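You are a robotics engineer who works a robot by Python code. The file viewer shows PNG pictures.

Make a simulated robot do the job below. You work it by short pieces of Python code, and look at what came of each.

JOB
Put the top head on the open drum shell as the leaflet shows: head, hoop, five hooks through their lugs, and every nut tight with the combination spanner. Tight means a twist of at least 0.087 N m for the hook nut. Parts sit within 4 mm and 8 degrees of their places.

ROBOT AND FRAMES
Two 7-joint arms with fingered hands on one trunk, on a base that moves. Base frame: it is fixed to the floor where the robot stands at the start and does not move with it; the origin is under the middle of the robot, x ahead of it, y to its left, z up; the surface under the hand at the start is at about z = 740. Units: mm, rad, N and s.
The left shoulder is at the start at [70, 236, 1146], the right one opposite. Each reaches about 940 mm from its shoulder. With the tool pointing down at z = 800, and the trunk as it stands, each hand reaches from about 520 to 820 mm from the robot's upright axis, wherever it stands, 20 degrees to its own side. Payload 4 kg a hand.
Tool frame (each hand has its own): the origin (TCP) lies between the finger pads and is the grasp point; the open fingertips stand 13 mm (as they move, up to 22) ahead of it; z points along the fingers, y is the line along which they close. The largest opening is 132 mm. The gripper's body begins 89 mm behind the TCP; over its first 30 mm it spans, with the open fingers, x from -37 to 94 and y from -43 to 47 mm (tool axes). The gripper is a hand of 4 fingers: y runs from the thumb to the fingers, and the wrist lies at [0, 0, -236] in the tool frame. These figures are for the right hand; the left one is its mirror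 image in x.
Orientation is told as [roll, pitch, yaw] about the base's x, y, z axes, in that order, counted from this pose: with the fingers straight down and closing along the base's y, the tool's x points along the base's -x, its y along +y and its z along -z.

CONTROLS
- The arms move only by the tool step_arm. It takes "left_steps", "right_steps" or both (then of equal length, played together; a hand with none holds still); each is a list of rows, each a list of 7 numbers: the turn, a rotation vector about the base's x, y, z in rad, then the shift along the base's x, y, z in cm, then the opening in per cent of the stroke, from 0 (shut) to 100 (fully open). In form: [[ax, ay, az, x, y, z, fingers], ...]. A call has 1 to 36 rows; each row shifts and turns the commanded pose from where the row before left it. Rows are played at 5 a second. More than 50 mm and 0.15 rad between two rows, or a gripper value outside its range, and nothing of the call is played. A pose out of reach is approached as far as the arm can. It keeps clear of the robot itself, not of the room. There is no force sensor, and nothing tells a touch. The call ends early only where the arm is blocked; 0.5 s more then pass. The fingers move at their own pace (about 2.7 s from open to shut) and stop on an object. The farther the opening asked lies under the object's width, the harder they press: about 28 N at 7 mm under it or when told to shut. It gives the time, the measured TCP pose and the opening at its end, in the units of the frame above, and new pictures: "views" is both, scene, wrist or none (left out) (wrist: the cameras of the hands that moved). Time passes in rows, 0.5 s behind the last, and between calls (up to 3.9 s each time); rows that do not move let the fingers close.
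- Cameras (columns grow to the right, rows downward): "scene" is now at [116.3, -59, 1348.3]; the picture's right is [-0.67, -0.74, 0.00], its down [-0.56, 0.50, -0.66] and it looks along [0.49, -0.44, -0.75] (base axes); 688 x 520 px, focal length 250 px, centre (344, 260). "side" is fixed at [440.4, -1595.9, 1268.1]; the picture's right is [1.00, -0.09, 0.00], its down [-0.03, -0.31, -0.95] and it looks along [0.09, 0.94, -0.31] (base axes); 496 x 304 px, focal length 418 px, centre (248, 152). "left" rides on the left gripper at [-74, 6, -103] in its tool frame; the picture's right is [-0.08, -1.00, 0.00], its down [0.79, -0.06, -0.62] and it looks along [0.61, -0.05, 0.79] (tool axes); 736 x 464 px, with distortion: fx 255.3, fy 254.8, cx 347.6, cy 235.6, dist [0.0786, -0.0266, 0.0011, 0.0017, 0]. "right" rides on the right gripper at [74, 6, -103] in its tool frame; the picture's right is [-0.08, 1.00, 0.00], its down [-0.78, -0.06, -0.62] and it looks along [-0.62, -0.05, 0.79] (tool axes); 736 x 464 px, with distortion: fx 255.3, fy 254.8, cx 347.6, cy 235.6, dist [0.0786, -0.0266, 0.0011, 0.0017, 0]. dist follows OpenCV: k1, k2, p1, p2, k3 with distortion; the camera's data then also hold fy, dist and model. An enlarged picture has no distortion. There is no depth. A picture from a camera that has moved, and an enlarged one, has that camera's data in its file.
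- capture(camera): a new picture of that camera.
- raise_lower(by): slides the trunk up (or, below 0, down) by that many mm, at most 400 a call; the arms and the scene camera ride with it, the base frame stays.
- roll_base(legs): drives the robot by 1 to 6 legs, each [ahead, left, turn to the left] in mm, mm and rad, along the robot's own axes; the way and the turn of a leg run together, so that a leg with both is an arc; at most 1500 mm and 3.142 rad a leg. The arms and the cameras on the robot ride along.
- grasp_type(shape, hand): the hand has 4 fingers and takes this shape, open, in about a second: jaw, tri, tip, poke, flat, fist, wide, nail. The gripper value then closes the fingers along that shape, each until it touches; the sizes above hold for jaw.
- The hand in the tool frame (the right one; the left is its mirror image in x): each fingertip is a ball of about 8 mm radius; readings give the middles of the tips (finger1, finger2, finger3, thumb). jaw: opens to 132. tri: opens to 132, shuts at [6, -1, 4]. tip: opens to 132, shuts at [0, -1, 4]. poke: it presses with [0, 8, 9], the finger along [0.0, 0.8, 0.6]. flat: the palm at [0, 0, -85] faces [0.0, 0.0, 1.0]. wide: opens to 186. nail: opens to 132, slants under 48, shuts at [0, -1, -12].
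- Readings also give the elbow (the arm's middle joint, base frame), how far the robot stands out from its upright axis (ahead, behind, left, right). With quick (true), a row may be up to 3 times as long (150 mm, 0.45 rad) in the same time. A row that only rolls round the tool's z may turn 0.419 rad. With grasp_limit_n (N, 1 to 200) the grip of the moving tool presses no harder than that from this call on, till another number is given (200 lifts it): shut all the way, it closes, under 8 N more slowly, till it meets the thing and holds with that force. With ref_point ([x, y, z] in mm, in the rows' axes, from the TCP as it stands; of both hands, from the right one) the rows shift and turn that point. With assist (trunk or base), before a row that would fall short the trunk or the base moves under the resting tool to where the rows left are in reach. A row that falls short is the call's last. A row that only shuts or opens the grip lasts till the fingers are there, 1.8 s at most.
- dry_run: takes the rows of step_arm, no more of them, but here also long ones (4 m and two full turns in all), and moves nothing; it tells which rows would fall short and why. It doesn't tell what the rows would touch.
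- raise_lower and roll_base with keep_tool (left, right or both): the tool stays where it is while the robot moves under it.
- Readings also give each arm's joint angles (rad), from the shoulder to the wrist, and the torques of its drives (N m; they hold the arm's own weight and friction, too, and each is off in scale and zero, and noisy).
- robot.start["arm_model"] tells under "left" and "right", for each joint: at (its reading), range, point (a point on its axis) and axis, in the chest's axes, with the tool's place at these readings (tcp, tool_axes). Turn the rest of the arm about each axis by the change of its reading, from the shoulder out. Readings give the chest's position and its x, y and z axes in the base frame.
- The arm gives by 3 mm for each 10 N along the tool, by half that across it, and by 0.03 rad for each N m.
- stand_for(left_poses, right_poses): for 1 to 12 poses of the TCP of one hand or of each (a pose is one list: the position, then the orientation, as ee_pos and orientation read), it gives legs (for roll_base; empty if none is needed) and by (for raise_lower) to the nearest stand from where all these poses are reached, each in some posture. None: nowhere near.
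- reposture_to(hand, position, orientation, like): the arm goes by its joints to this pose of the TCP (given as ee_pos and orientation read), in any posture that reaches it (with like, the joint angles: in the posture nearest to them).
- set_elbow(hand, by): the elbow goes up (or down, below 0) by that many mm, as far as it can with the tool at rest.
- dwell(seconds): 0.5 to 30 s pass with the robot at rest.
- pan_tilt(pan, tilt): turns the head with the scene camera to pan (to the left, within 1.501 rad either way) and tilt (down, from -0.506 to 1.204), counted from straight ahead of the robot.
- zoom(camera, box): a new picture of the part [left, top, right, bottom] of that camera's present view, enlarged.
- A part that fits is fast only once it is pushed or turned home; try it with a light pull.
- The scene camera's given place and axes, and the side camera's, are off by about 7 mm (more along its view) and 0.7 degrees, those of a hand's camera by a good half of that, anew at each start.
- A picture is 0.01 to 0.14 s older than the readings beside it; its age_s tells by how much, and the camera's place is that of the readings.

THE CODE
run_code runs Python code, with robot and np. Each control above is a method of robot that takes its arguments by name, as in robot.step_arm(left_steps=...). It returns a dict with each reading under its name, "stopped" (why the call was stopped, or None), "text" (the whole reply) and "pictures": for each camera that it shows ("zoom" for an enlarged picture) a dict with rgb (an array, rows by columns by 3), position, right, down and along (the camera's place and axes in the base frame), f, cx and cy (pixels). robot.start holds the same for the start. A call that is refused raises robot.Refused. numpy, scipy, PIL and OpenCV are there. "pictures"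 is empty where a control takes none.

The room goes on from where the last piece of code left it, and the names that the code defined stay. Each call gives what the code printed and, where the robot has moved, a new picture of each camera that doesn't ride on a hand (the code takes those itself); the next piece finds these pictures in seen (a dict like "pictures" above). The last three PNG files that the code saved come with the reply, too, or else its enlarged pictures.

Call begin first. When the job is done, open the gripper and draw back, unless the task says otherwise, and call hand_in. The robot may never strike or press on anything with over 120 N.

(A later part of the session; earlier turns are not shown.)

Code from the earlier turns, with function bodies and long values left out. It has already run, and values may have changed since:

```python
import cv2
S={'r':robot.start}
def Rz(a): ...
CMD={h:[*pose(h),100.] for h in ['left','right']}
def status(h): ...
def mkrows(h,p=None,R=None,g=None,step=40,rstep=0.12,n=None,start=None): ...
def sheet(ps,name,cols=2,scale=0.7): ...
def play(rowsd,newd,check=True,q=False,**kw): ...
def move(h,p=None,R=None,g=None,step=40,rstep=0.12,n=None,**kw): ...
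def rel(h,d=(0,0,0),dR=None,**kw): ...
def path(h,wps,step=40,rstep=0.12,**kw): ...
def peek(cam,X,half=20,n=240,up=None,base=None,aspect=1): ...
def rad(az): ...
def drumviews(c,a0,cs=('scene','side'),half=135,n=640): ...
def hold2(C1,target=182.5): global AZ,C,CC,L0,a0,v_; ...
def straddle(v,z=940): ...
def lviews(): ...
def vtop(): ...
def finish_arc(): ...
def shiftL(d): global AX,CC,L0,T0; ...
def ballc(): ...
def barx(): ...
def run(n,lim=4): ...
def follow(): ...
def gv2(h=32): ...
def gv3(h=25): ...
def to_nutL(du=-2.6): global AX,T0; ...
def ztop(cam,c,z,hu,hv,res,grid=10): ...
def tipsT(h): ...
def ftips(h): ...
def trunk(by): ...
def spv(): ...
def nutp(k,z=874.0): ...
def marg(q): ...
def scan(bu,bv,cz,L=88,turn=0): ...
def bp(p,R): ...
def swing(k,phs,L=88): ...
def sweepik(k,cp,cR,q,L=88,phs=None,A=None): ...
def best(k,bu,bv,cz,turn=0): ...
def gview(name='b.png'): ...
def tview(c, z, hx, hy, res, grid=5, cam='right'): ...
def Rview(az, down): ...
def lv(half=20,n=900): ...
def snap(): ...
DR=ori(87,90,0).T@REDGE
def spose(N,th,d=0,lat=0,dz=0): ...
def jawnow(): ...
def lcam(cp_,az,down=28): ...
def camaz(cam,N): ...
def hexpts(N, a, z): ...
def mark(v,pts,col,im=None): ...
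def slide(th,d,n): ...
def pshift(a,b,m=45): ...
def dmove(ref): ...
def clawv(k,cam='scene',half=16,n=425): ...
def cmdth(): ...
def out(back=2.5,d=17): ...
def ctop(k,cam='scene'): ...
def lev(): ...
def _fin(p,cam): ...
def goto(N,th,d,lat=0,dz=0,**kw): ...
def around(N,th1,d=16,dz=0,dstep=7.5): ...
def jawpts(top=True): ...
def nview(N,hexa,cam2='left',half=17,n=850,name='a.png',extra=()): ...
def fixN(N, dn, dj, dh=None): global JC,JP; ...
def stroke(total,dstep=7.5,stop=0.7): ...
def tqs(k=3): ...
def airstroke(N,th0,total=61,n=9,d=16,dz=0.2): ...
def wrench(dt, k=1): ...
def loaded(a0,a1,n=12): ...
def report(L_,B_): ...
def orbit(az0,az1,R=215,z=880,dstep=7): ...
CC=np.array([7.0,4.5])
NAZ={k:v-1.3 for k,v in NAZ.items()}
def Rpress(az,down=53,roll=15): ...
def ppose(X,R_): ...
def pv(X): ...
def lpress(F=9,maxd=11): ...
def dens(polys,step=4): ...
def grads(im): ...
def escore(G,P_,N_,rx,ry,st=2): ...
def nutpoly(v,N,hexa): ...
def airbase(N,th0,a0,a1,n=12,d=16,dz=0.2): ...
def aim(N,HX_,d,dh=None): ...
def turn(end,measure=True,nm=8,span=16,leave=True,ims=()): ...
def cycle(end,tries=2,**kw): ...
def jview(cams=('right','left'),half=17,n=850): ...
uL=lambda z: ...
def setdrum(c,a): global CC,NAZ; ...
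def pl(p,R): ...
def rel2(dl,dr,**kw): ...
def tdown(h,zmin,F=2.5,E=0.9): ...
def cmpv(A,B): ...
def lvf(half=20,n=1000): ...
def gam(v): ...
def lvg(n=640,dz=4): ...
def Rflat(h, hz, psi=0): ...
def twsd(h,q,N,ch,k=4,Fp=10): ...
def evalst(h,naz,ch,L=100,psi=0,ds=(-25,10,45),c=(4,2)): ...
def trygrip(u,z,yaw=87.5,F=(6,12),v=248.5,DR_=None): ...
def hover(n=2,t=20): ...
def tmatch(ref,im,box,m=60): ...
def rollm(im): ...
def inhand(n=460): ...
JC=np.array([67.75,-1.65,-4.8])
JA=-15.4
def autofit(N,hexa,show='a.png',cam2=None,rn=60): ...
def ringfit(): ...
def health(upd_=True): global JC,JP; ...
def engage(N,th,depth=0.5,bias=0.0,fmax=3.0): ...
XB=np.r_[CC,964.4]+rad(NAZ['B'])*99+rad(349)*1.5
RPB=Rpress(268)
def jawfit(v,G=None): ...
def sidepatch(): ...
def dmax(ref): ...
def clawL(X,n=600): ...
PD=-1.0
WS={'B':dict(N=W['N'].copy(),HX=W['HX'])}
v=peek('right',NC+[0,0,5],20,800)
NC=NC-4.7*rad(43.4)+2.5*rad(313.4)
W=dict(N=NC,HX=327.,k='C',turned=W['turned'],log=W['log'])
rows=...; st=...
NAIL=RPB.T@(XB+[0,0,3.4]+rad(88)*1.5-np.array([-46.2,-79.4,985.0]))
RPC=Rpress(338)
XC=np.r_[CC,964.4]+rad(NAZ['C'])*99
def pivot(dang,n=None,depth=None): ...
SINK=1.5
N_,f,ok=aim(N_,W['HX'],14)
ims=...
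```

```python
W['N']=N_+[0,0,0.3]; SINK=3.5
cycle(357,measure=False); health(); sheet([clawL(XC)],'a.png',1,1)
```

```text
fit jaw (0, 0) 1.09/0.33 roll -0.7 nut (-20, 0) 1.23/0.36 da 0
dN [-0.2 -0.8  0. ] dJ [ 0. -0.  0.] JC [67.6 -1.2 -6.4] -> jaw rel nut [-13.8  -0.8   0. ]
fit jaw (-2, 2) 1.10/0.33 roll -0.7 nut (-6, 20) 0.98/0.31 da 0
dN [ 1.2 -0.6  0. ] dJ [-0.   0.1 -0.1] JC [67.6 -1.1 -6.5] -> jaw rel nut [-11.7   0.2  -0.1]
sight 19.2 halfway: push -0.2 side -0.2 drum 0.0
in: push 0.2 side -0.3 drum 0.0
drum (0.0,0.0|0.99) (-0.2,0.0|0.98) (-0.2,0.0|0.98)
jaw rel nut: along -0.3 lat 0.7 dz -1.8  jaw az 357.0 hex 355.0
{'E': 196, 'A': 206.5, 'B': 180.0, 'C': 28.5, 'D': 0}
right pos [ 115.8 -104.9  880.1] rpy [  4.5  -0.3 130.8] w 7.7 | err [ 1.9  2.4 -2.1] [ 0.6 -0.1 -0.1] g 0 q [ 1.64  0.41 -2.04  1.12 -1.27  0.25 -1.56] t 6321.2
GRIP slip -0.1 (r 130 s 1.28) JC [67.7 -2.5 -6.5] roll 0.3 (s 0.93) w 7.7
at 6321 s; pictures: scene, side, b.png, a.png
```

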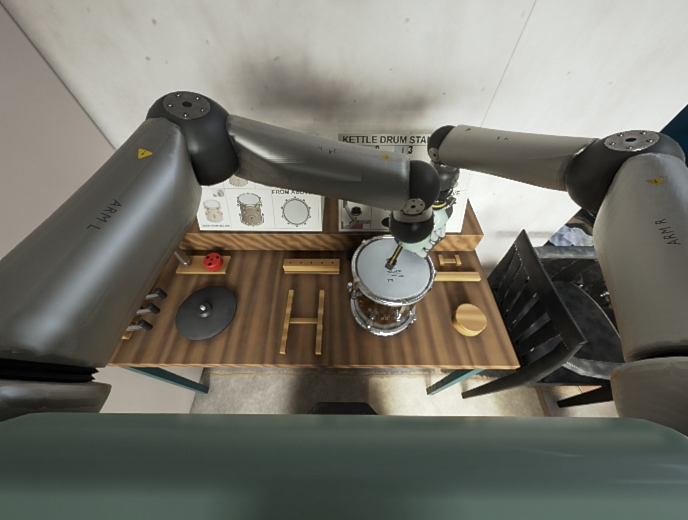

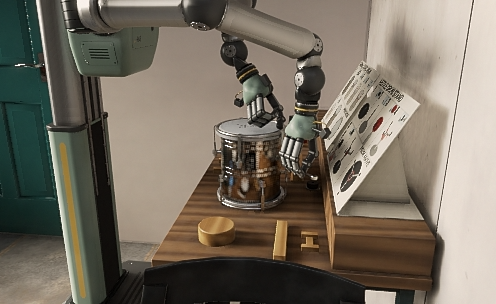

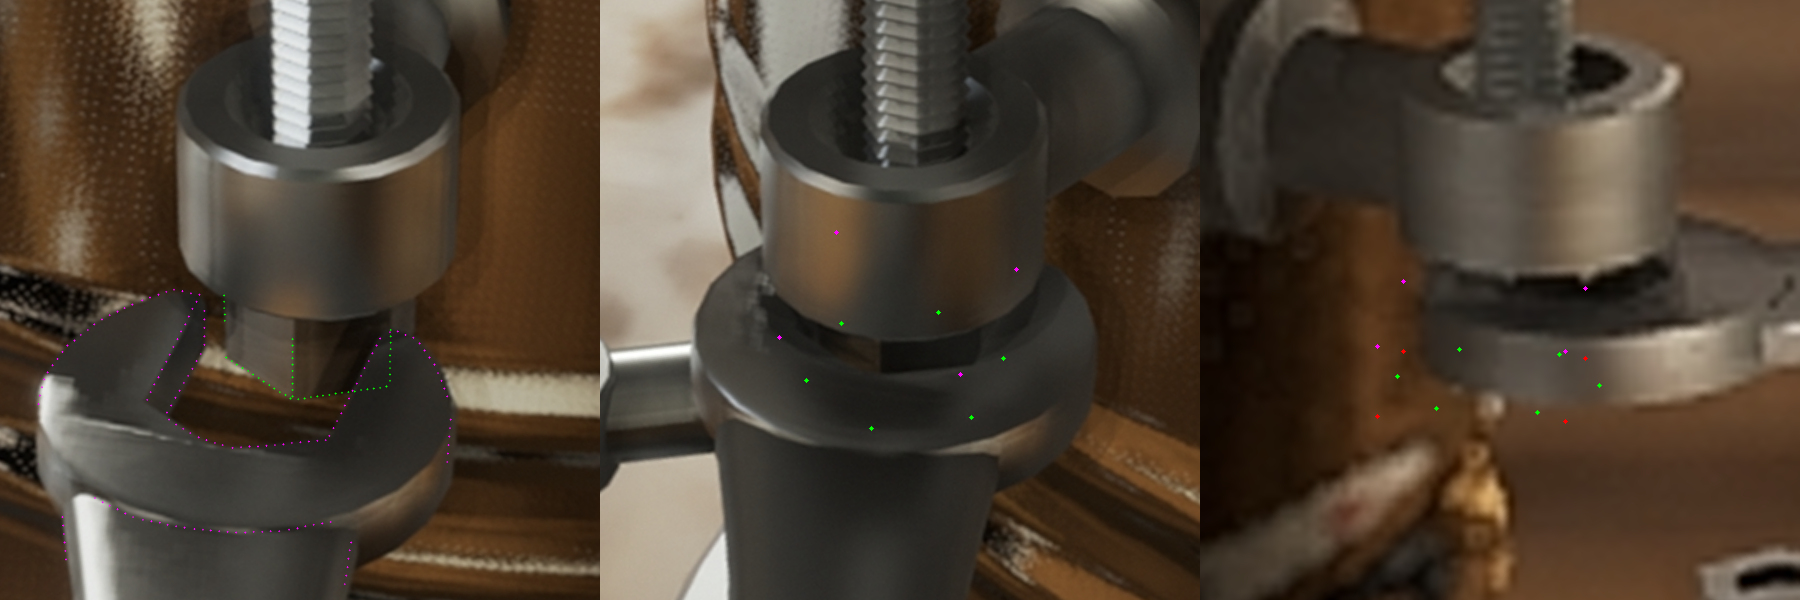

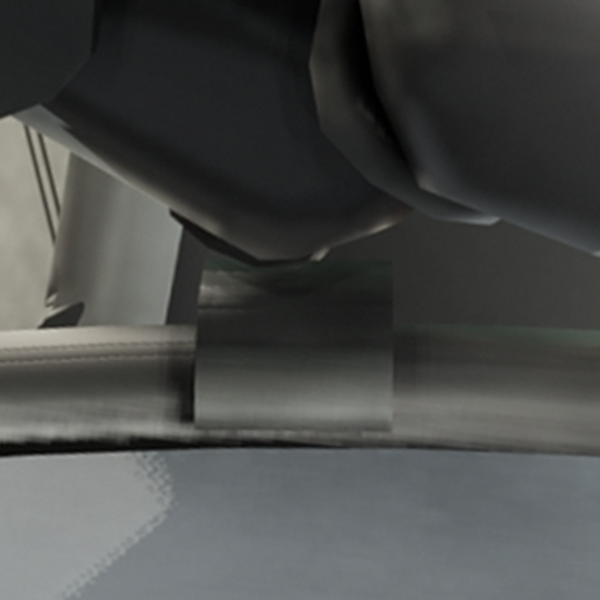

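```python
SINK=2.5
cycle(357,measure=False); h_=health(); sheet([clawL(XC)],'a.png',1,1)
```

```text
fit jaw (-2, 0) 1.23/0.30 roll 0.3 nut (-4, -52) 1.21/0.28 da -3
dN [-2.5  2.6  0. ] dJ [ 0.   0.1 -0. ] JC [67.7 -2.4 -6.5] -> jaw rel nut [-17.4  -1.1  -0. ]
fit jaw (2, 0) 1.16/0.32 roll -0.2 nut (-6, 6) 0.92/0.29 da -3
dN [ 0.1 -0.5  0. ] dJ [ 0.  -0.1  0. ] JC [67.7 -2.5 -6.5] -> jaw rel nut [-12.5  -0.2   0. ]
sight 17.6 halfway: push -0.0 side 0.3 drum 0.0
in: push 0.3 side 0.4 drum 0.0
drum (0.0,0.0|1.00) (0.0,0.0|0.99) (0.0,0.0|1.00)
jaw rel nut: along 0.3 lat 1.3 dz -2.6  jaw az 357.0 hex 355.0
{'E': 196, 'A': 206.5, 'B': 180.0, 'C': 88.5, 'D': 0}
right pos [ 110.9 -104.   881.4] rpy [  5.   -0.1 130.7] w 7.1 | err [ 0.4  2.1 -0.8] [ 0.1  0.1 -0.2] g 0 q [ 1.62  0.41 -2.02  1.12 -1.28  0.22 -1.56] t 6335.4
GRIP slip -0.3 (r 132 s 1.23) JC [67.4 -1.8 -6.6] roll -1.0 (s 0.87) w 7.1
at 6335 s; pictures: scene, side, b.png, a.png
```

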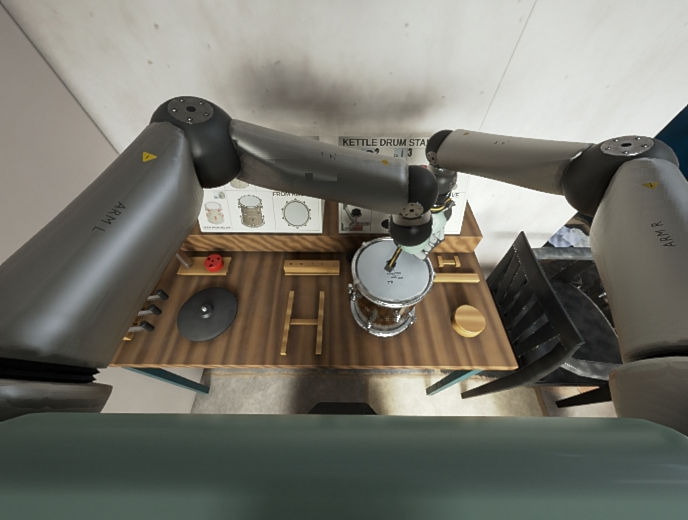

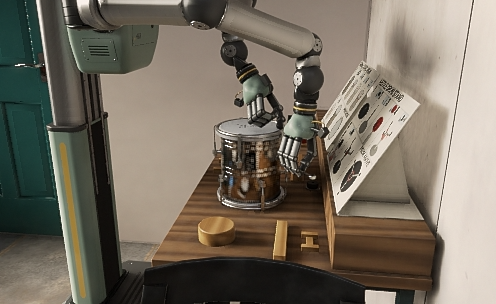

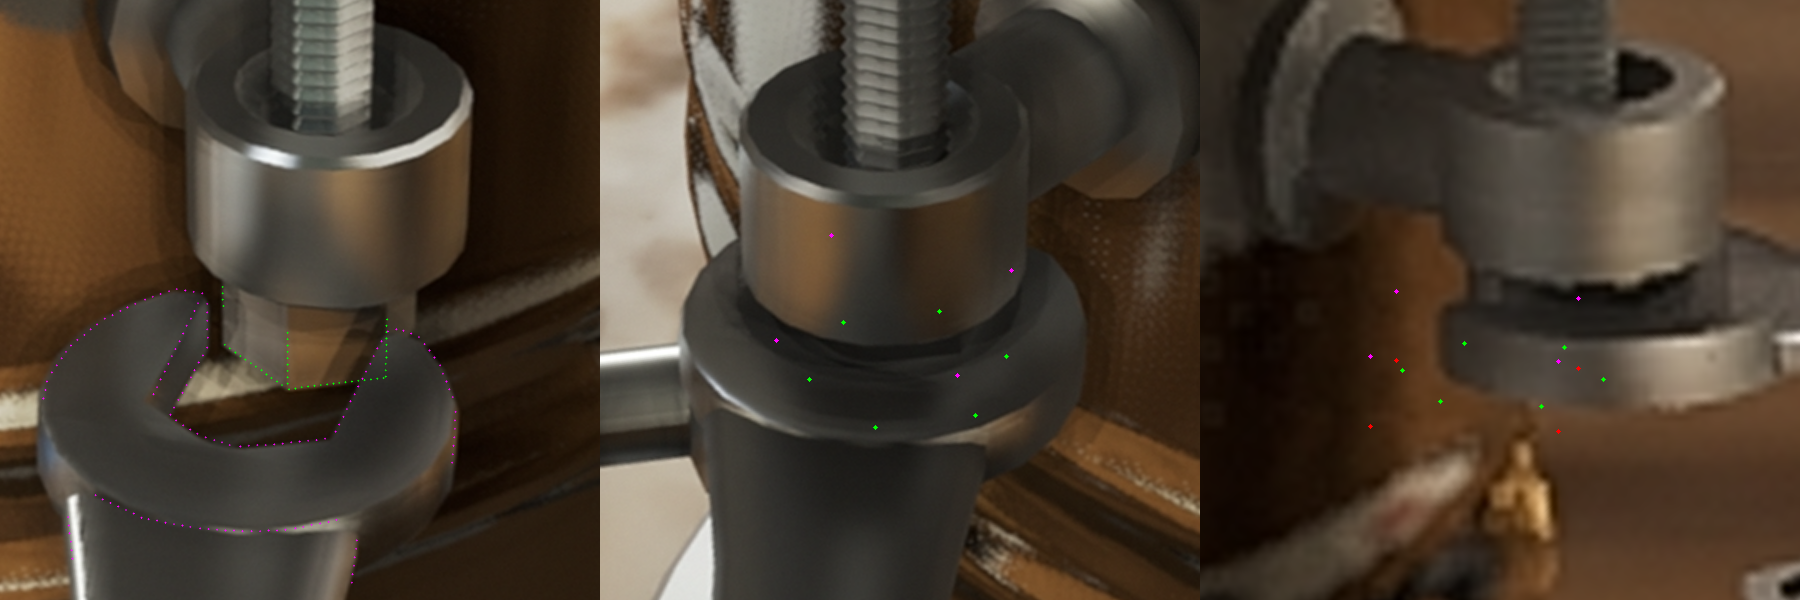

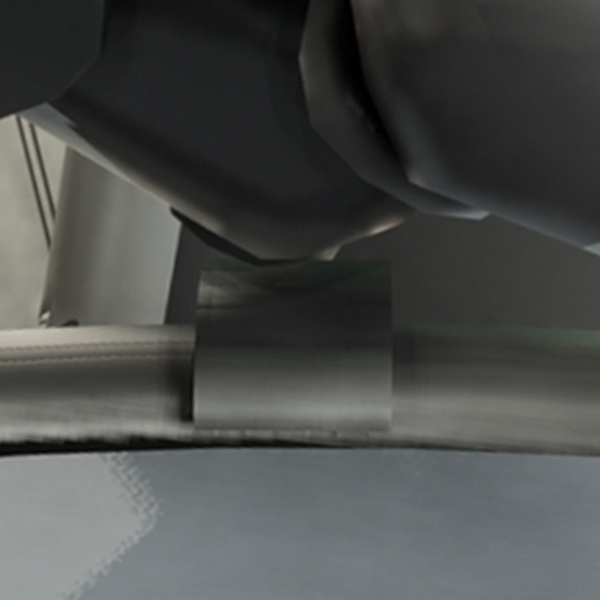

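```python
W['HX']-=1.0; W['N']=W['N']+[0,0,0.6]+rad(311)*0.8; SINK=3.2
cycle(357); h_=health(); sheet([clawL(XC)],'a.png',1,1)
```

```text
fit jaw (-2, 0) 1.13/0.31 roll -1.3 nut (34, 20) 0.87/0.29 da -3
dN [ 1.9 -0.1  0. ] dJ [-0.   0.1 -0. ] JC [67.4 -1.7 -6.6] -> jaw rel nut [-13.1   1.8  -0. ]
fit jaw (18, -24) 1.15/0.29 roll -0.3 nut (-8, -18) 1.07/0.31 da -3
dN [-1.   0.7  0. ] dJ [-0.  -0.7  1.2] JC [67.4 -2.4 -5.4] -> jaw rel nut [-13.9  -1.3   1.2]
sight 18.7 halfway: push -0.0 side 0.4 drum 0.0
in: push 0.6 side 0.5 drum 0.0
drum (0.0,0.0|1.00) (0.0,0.0|0.99) (0.0,0.0|0.99)
jaw rel nut: along 0.3 lat 1.3 dz -3.3  jaw az 357.0 hex 355.0
{'E': 196, 'A': 206.5, 'B': 180.0, 'C': 149.5, 'D': 0}
F [-2.89  1.93 -0.52] tilt [-0.081 -0.064] TWIST 0.208 +- 0.018 | dt [-1.559 -1.106  0.908  1.592 -0.096  0.634 -0.039]
right pos [ 113.  -101.7  880.5] rpy [  4.5  -0.1 131.3] w 7.6 | err [ 1.3  4.3 -1.2] [ 0.4 -0.3  0.4] g 0 q [ 1.61  0.42 -2.    1.12 -1.29  0.21 -1.57] t 6362.2
GRIP slip -0.6 (r 128 s 1.33) JC [67.1 -1.9 -4.9] roll 0.3 (s 0.87) w 7.6
at 6362 s; pictures: scene, side, b.png, a.png
```

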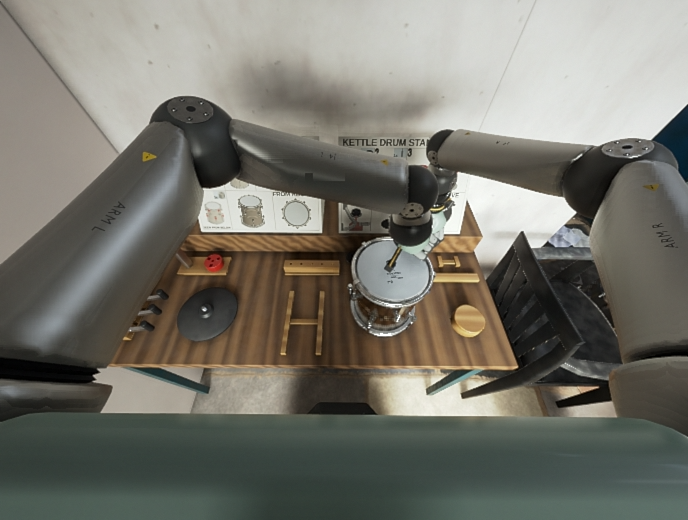

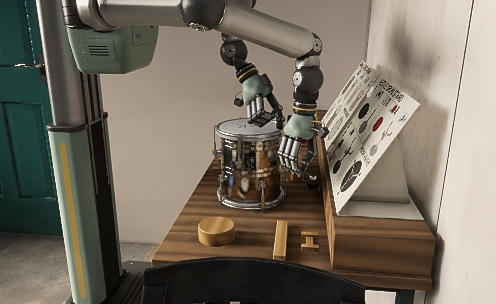

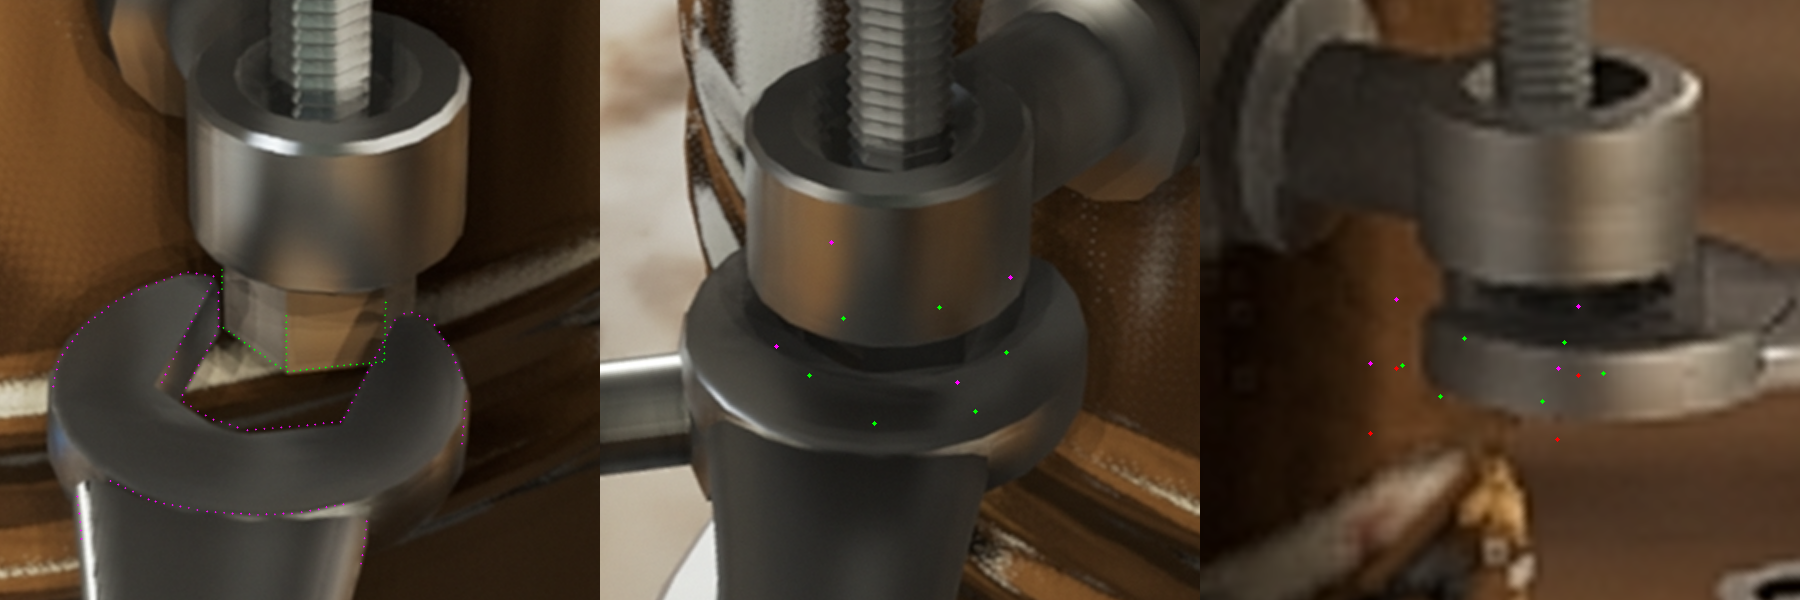

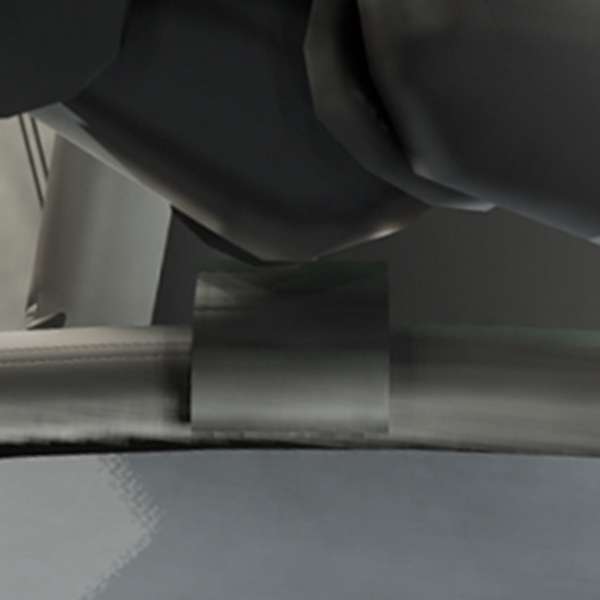

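```python
import inspect
print(W.keys(), W['N'], W['HX'], W['k'], W['turned'])
print(CC, NAZ, JC, JA, PD, SINK)
status('left'); status('right')
```

```text
dict_keys(['N', 'HX', 'k', 'turned', 'log']) [ 63.452 -40.759 876.3  ] 295.5 C {'E': 196, 'A': 206.5, 'B': 180.0, 'C': 149.5, 'D': 0}
[-28.712  13.768] {'A': np.float64(187.22558986489014), 'B': np.float64(259.22558986489014), 'C': np.float64(331.22558986489014), 'D': np.float64(43.22558986489014), 'E': np.float64(115.22558986489014)} [67.149 -1.875 -4.914] -15.4 -1.0 3.2
left pos [ 53.9 -32.4 981.8] rpy [-10.9  35.8 139.4] w 0.0 | err [0.4 0.3 1.7] [-0.2 -0.1 -0.1] g 100 q [ 1.7  -0.1  -1.84  1.58 -1.09 -0.5   1.  ] t 6362.2
right pos [ 113.  -101.7  880.5] rpy [  4.5  -0.1 131.3] w 7.6 | err [ 1.3  4.3 -1.2] [ 0.4 -0.3  0.4] g 0 q [ 1.61  0.42 -2.    1.12 -1.29  0.21 -1.57] t 6362.2
at 6362 s; pictures: none, as the robot has not moved
```

```python
rel('left',[0,0,12],n=3); rel('left',[0,0,40],n=2)
status('left')
ims=[ctop(k) for k in 'ABCDE']
sheet(ims,'a.png',3,1)
sheet(drumviews(CC,NAZ['A']),'b.png',2,1)
```

```text
left pos [ 52.7 -31.9 989.7] rpy [-10.9  35.6 139.5] w 0.0 | err [-0.8  0.8 -2.4] [-0.1  0.1 -0.1] g 100 q [ 1.72 -0.1  -1.83  1.59 -1.11 -0.48  1.  ] t 6363.1
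left pos [  54.5  -30.8 1031.1] rpy [-10.8  35.3 139.5] w 0.0 | err [ 1.   1.9 -1. ] [ 0.   0.3 -0.1] g 100 q [ 1.77 -0.08 -1.76  1.61 -1.18 -0.43  1.02] t 6364.0
left pos [  54.5  -30.8 1031.1] rpy [-10.8  35.3 139.5] w 0.0 | err [ 1.   1.9 -1. ] [ 0.   0.3 -0.1] g 100 q [ 1.77 -0.08 -1.76  1.61 -1.18 -0.43  1.02] t 6364.0
at 6364 s; pictures: scene, side, a.png, b.png
```

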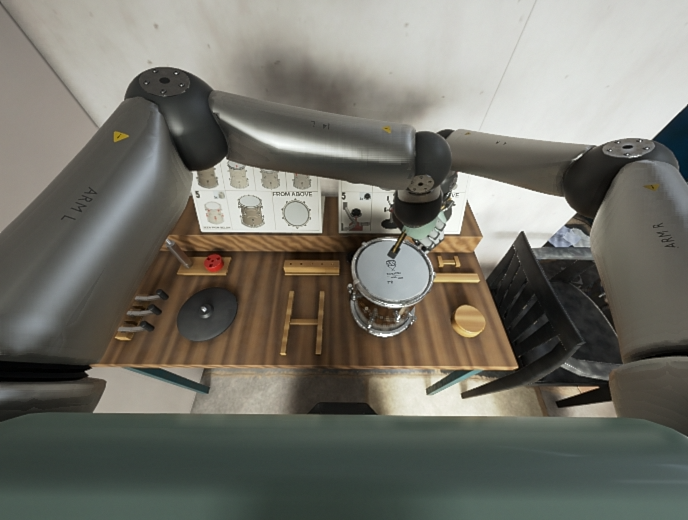

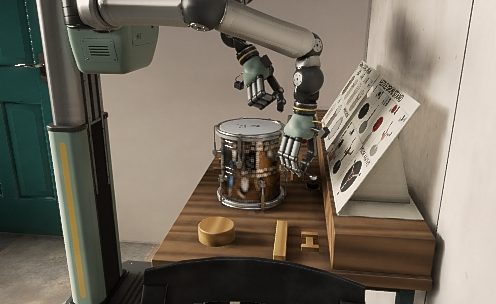

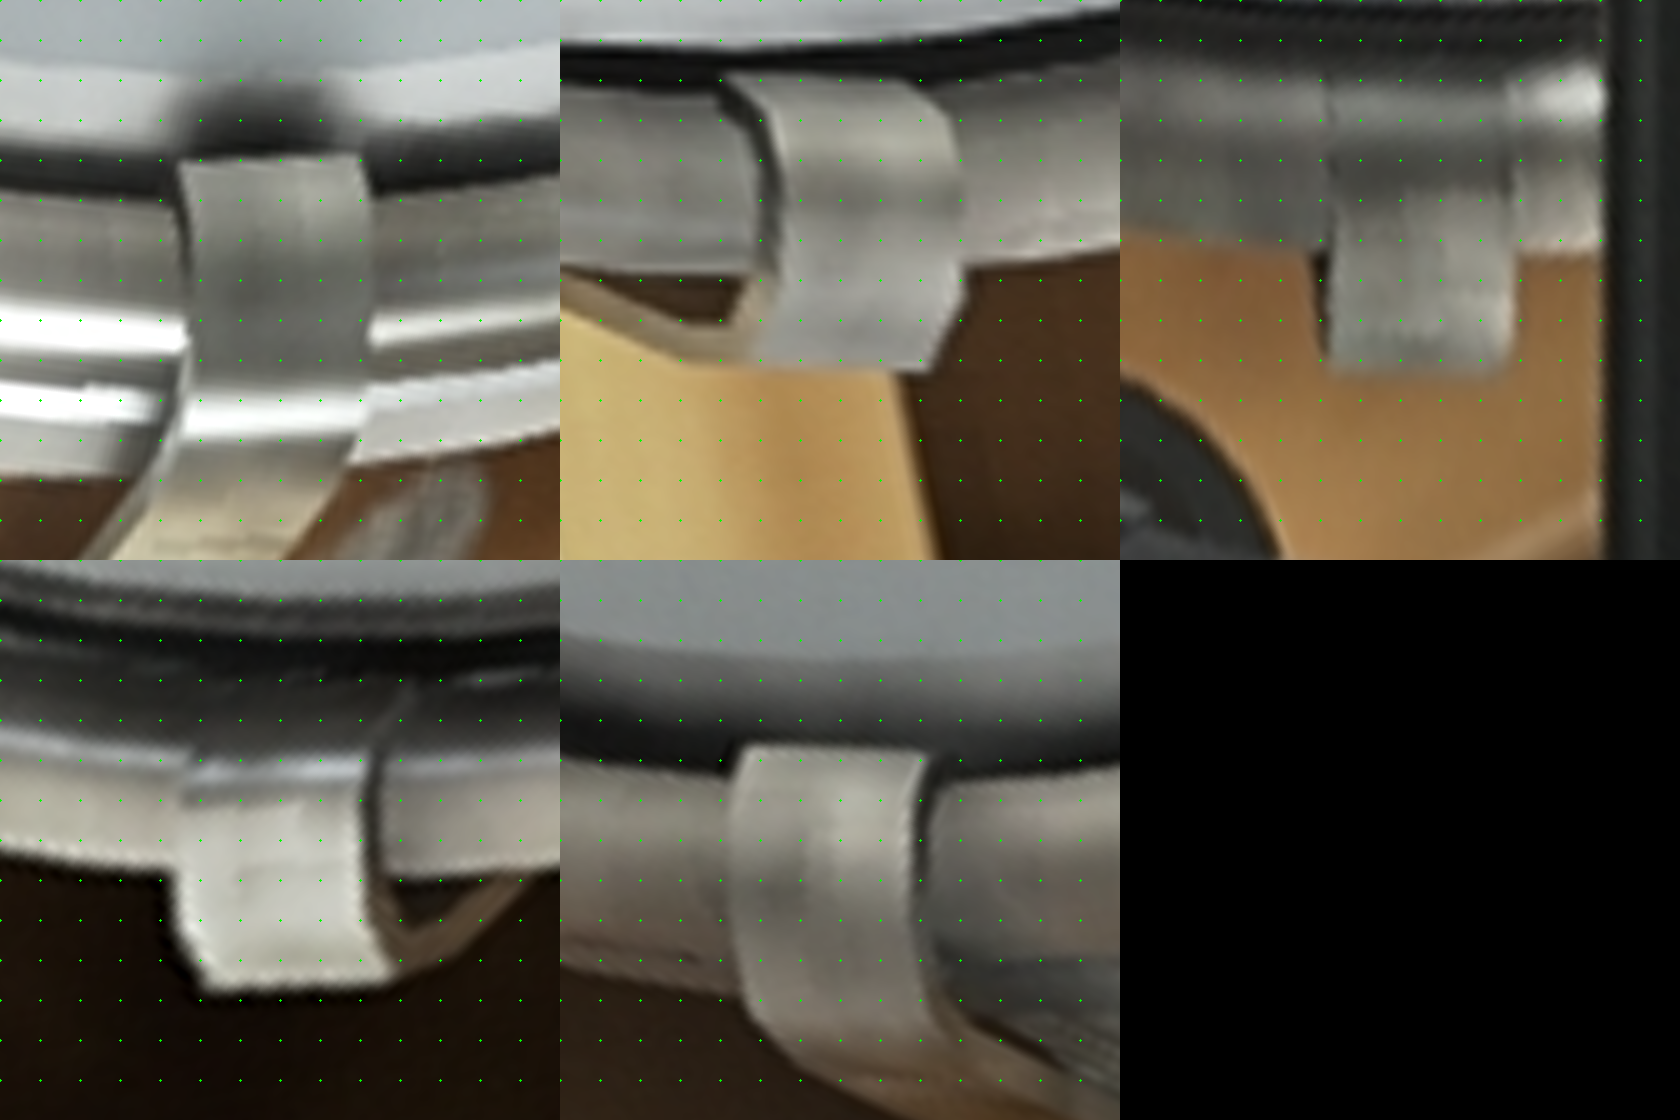

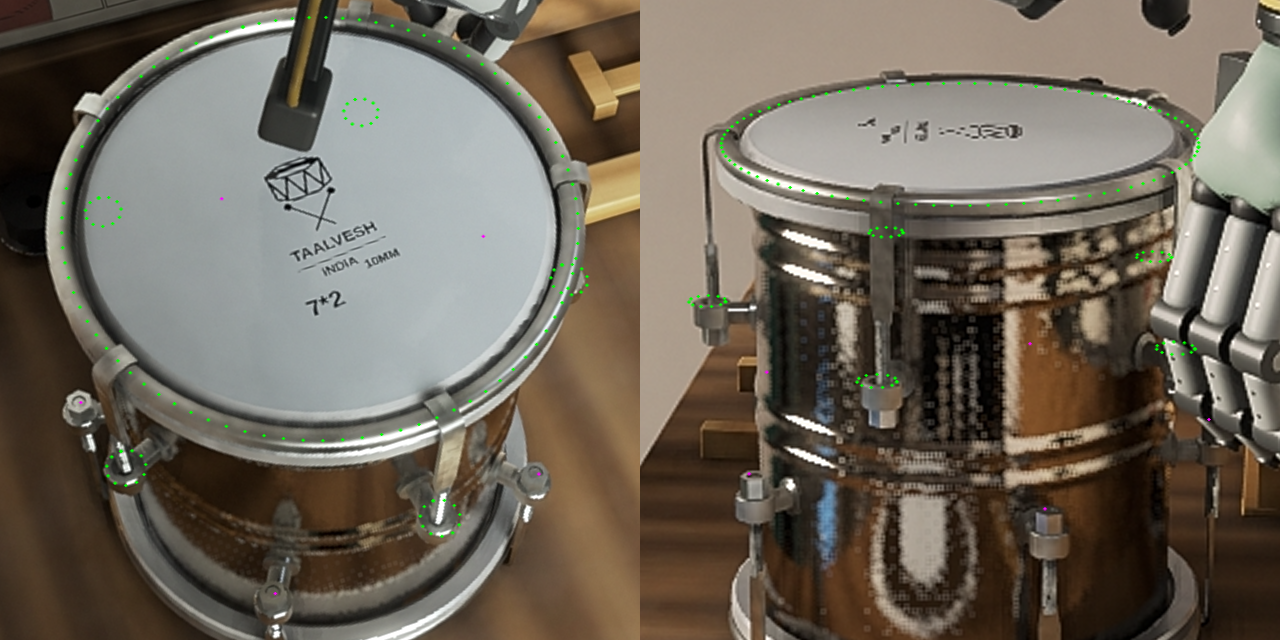

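```python
WS['C']=dict(N=W['N'].copy(),HX=W['HX'])
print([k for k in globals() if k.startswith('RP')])
for k in ['RPA','RPB','RPC','RPE']:
    if k in globals(): R_=globals()[k]; print(k,np.degrees(np.arctan2(R_[1,2],R_[0,2])).round(0),R_[2,2].round(2))
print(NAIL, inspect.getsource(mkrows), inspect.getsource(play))
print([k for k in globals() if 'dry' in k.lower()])
print(S['r']['left_elbow'] if 'left_elbow' in S['r'] else S['r'].keys())
```

```text
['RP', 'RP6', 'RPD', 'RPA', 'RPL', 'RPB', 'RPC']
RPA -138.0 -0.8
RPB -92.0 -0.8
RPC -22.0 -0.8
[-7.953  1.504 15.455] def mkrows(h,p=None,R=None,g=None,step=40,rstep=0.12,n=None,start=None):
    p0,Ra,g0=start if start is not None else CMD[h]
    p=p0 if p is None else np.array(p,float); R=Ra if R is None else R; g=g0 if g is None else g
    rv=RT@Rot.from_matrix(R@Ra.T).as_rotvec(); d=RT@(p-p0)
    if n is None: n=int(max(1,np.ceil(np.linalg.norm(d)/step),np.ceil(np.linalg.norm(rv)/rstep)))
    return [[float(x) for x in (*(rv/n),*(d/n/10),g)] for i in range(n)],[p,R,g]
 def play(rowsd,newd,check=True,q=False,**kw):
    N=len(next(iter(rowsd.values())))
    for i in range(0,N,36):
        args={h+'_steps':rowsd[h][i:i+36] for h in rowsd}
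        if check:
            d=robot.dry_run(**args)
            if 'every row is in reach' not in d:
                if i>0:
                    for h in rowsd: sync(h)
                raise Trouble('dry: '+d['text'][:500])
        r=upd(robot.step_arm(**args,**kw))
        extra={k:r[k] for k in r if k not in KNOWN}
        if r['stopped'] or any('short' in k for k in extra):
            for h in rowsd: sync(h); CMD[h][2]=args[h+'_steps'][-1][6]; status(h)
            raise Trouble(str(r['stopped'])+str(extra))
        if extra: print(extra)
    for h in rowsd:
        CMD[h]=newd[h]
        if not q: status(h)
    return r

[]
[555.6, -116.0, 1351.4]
at 6364 s; pictures: none, as the robot has not moved
```

```python
move('left',[-20,30,1060],Rpress(-15)); move('left',[-120,260,1070],Rpress(-15))
goto(W['N'],W['HX']+180,40,n=4); goto(W['N'],W['HX']+180,40,dz=120,n=6); status('right')
ND=nutp('D',875.4)
def dryp(h,wps):
    rows=[];st=CMD[h]
    for w_ in wps:
        rr,st=mkrows(h,w_[0],w_[1],None,50,0.14,None,st); rows+=rr
    if len(rows)>36:
        rows=[];st=CMD[h]
        for w_ in wps:
            rr,st=mkrows(h,w_[0],w_[1],None,50,0.14,1,st); rows+=rr
    d_=robot.dry_run(**{h+'_steps':rows}); return d_['text'][:600]
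for hx in (0,20,30,40,45,50,55,60,69):
    print(hx,dryp('right',[spose(ND,180,40,0,120),spose(ND,180,14,0,0),spose(ND,180+hx,0,0,0)]))
```

```text
left pos [ -19.9   30.8 1059.2] rpy [-11.3  35.7 146.4] w 0.0 | err [ 0.1  0.8 -0.8] [ 0.1 -0.2  0.1] g 100 q [ 2.04 -0.07 -1.85  1.99 -1.24 -0.33  1.54] t 6365.1
Traceback (most recent call last):
  File "code648", line 1, in <module>
    move('left',[-20,30,1060],Rpress(-15)); move('left',[-120,260,1070],Rpress(-15))
                                            ~~~~^^^^^^^^^^^^^^^^^^^^^^^^^^^^^^^^^^^^
  File "code15", line 26, in move
    return play({h:rows},{h:new},**kw)
  File "code15", line 13, in play
    raise Trouble('dry: '+d['text'][:500])
Trouble: dry: left hand would fall short: row 5, 6, 7 (row 5: joint 4, 5 at its end (1 is at the shoulder); short by 18.0 mm and 0.0 rad; the last pose is in reach with the trunk moved by -250.0 mm; with assist the robot looks for a place from which the rows are in reach)
left fingertips at the last pose, as now bent (base frame): [[493.0, -153.0, 1080.0], [506.0, -166.0, 1094.0], [519.0, -180.0, 1107.0], [533.0, -168.0, 1066.0]]
at 6365 s; pictures: scene, side
```

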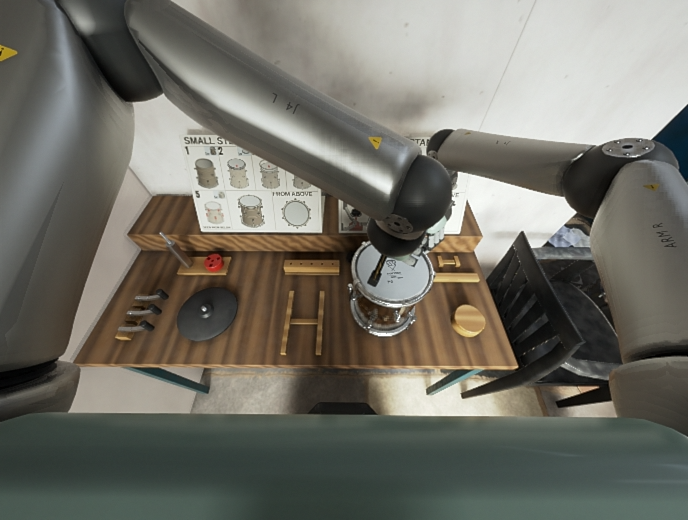

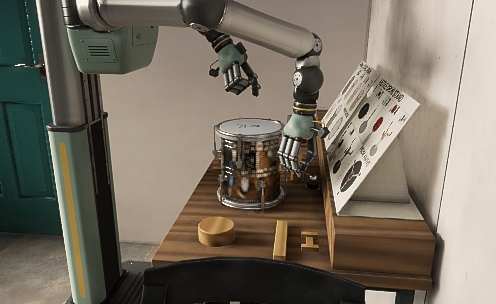

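```python
move('left',[-10,300,1050],Rpress(-30))
goto(W['N'],W['HX']+180,40,n=4); goto(W['N'],W['HX']+180,40,dz=120,n=6); status('right')
ND=nutp('D',875.4)
def dryp(h,wps):
    rows=[];st=CMD[h]
    for w_ in wps:
        rr,st=mkrows(h,w_[0],w_[1],None,50,0.14,None,st); rows+=rr
    if len(rows)>36:
        rows=[];st=CMD[h]
        for w_ in wps:
            rr,st=mkrows(h,w_[0],w_[1],None,50,0.14,2,st); rows+=rr
    d_=robot.dry_run(**{h+'_steps':rows}); return d_['text'][:330].split('\n')[0]
for hx in (0,20,30,40,45,50,55,60,69):
    print(hx,dryp('right',[spose(ND,180,40,0,120),spose(ND,180,14,0,0),spose(ND,180+hx,0,0,0)]))
```

```text
left pos [ -12.7  302.3 1049.1] rpy [-10.9  35.5 131.4] w 0.0 | err [-2.7  2.3 -0.9] [-0.1  0.1 -0.1] g 100 q [ 2.06  1.04 -2.07  2.41 -0.88 -0.35  0.47] t 6366.9
right pos [ 123.7 -126.  1000.8] rpy [  4.8  -0.3 130.8] w 7.5 | err [ 0.5  2.8 -0.4] [ 0.3  0.  -0.1] g 0 q [ 1.92  0.41 -2.22  1.19 -1.31  0.48 -1.57] t 6369.8
0 every row is in reach
20 every row is in reach
30 every row is in reach
40 every row is in reach
45 every row is in reach
50 every row is in reach
55 every row is in reach
60 every row is in reach
69 every row is in reach
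at 6370 s; pictures: scene, side
```

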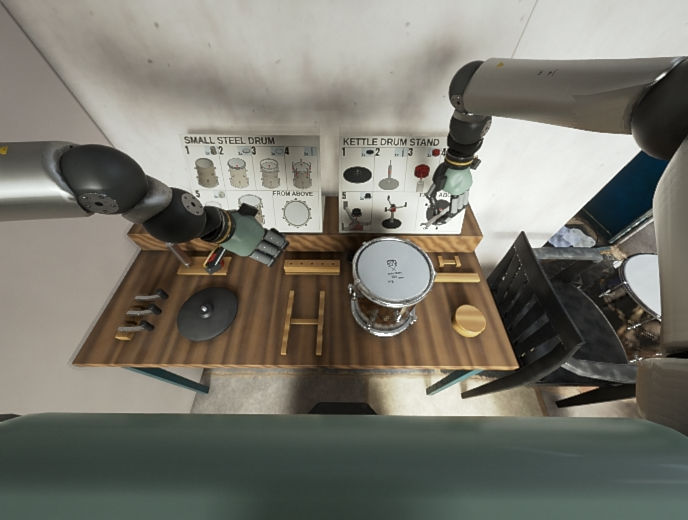

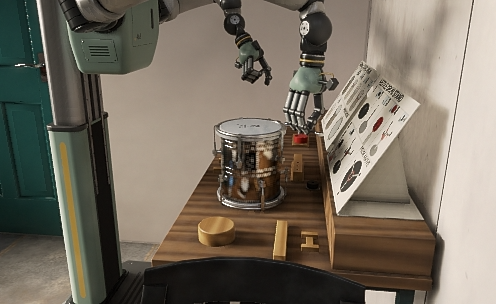

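```python
N=W['N']
path('right',[(*spose(np.r_[CC,875.4]+rad(a)*106.3,th_,30,0,120),None,None) for a,th_ in ((345,135),(5,160),(25,182),(43.2,200))],step=30,rstep=0.12)
goto(ND,200,35,dz=60,n=3); goto(ND,200,30,dz=0,n=4); status('right')
print(S['r']['right_elbow'])
health()
v=peek('right',ND+[0,0,-1],14,800); print(camaz('right',ND))
im=mark(v,hexpts(ND,20,ND[2]-3.7),(0,255,0))
sheet([im,peek('left',ND,40,800)],'a.png',2,1)
```

```text
right pos [ 133.   138.1 1000.4] rpy [   4.7   -0.3 -144.6] w 7.5 | err [0.2 3.9 0.1] [ 0.   0.5 -0. ] g 0 q [ 1.95 -0.17 -2.34  1.03 -1.05  0.66 -2.52] t 6373.7
right pos [132.5 138.1 879.7] rpy [   4.7   -0.3 -144.6] w 7.5 | err [-0.3  3.9 -0.6] [ 0.   0.5 -0. ] g 0 q [ 1.69 -0.2  -2.38  0.9  -0.98  0.52 -2.54] t 6376.1
[485.9, -428.1, 1302.6]
GRIP slip -0.8 (r 132 s 1.36) JC [67.  -1.7 -5. ] roll 0.7 (s 0.95) w 7.5
35.33347104341384
at 6376 s; pictures: scene, side, a.png
```

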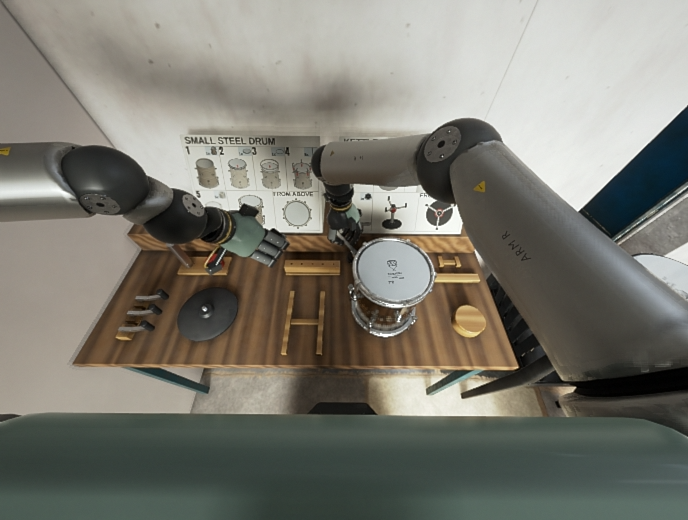

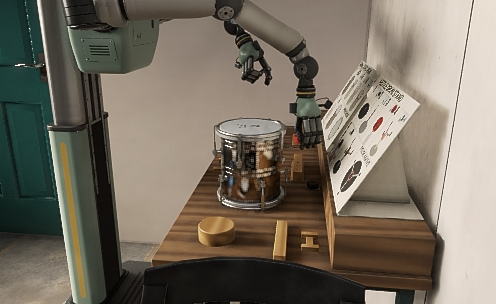

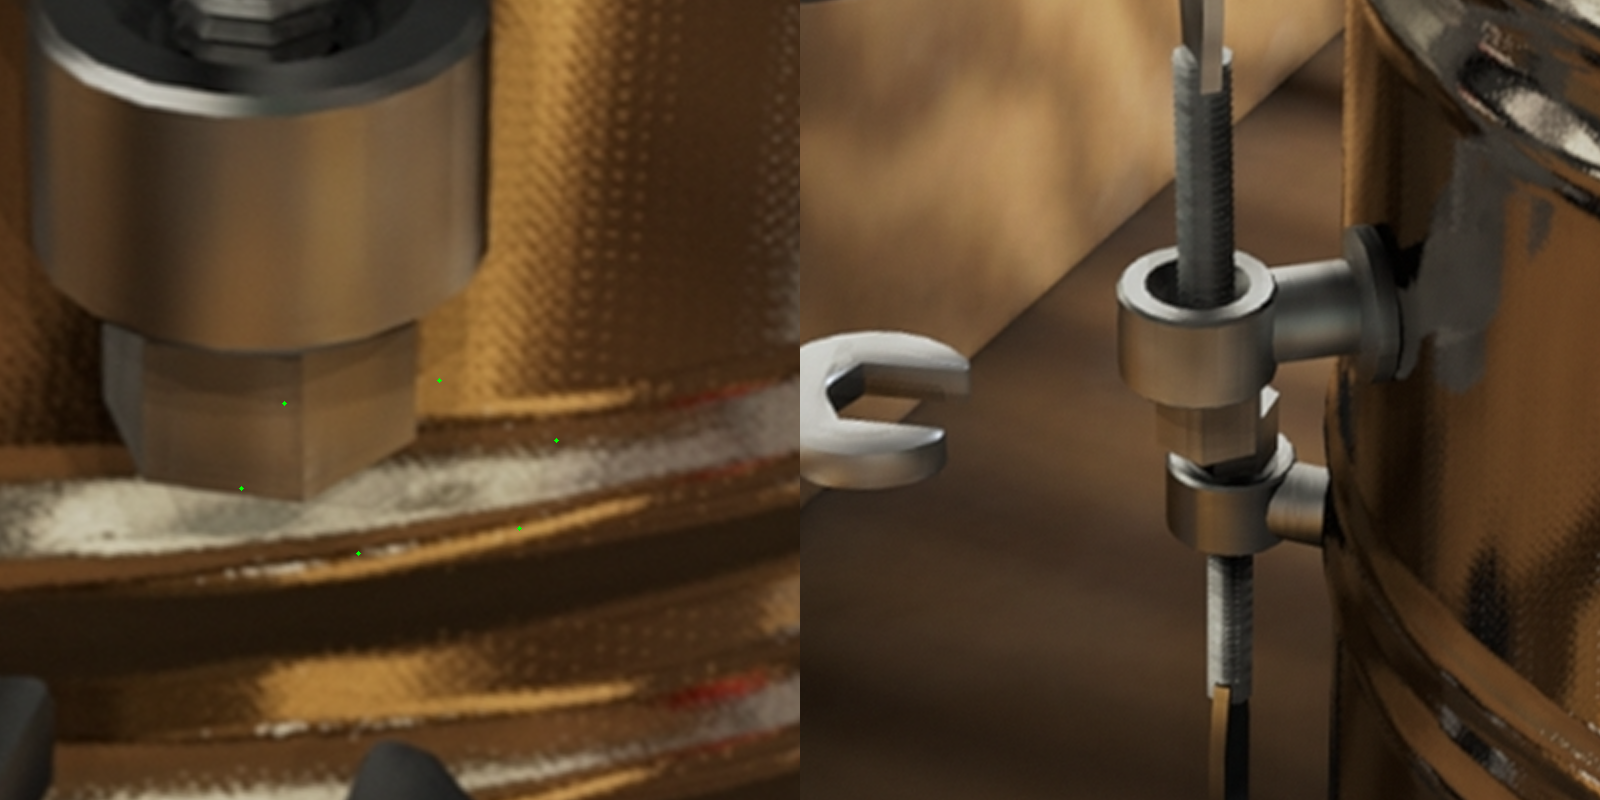

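```python
N=ND+4.9*rad(305)+[0,0,0.6]
W=dict(N=N,HX=-8.4,k='D',turned=W['turned'],log=W['log']); CAM2='left'
around(N,180+50,d=24); status('right'); print(S['r']['right_elbow'])
around(N,180-8.4,d=19); status('right'); print(S['r']['right_elbow'])
N_,f,ok=aim(N,W['HX'],18)
ims=nview(N_,W['HX'],cam2='left',n=600,name=None)
sheet([cv2.resize(f['im'],(600,600))]+ims,'a.png',3,1)
```

```text
right pos [ 96.  163.6 881.6] rpy [   4.9   -0.1 -114.4] w 8.0 | err [-0.4  2.4  0.6] [-0.1  0.2  0.2] g 0 q [ 1.8  -0.18 -2.38  1.17 -0.86  0.43 -2.84] t 6377.4
right pos [ 96.  163.6 881.6] rpy [   4.9   -0.1 -114.4] w 8.0 | err [-0.4  2.4  0.6] [-0.1  0.2  0.2] g 0 q [ 1.8  -0.18 -2.38  1.17 -0.86  0.43 -2.84] t 6377.4
[483.0, -435.9, 1336.0]
right pos [137.5  88.9 879.8] rpy [   5.1   -0.3 -173.1] w 7.8 | err [ 0.5  2.6 -1.2] [-0.1  0.3 -0.1] g 0 q [ 1.62 -0.11 -2.23  0.81 -1.16  0.42 -2.27] t 6379.5
right pos [137.5  88.9 879.8] rpy [   5.1   -0.3 -173.1] w 7.8 | err [ 0.5  2.6 -1.2] [-0.1  0.3 -0.1] g 0 q [ 1.62 -0.11 -2.23  0.81 -1.16  0.42 -2.27] t 6379.5
[485.9, -460.1, 1289.9]
fit jaw (8, -2) 1.24/0.36 roll 0.3 nut (-18, -14) 1.24/0.27 da 0
dN [-0.9 -0.9  0. ] dJ [ 0.  -0.3  0.1] JC [67.  -2.  -4.9] -> jaw rel nut [-18.7  -1.3   0.1]
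jaw rel nut: along -18.7 lat -1.3 dz 0.1  jaw az 351.6 hex -8.4
at 6380 s; pictures: scene, side, a.png
```

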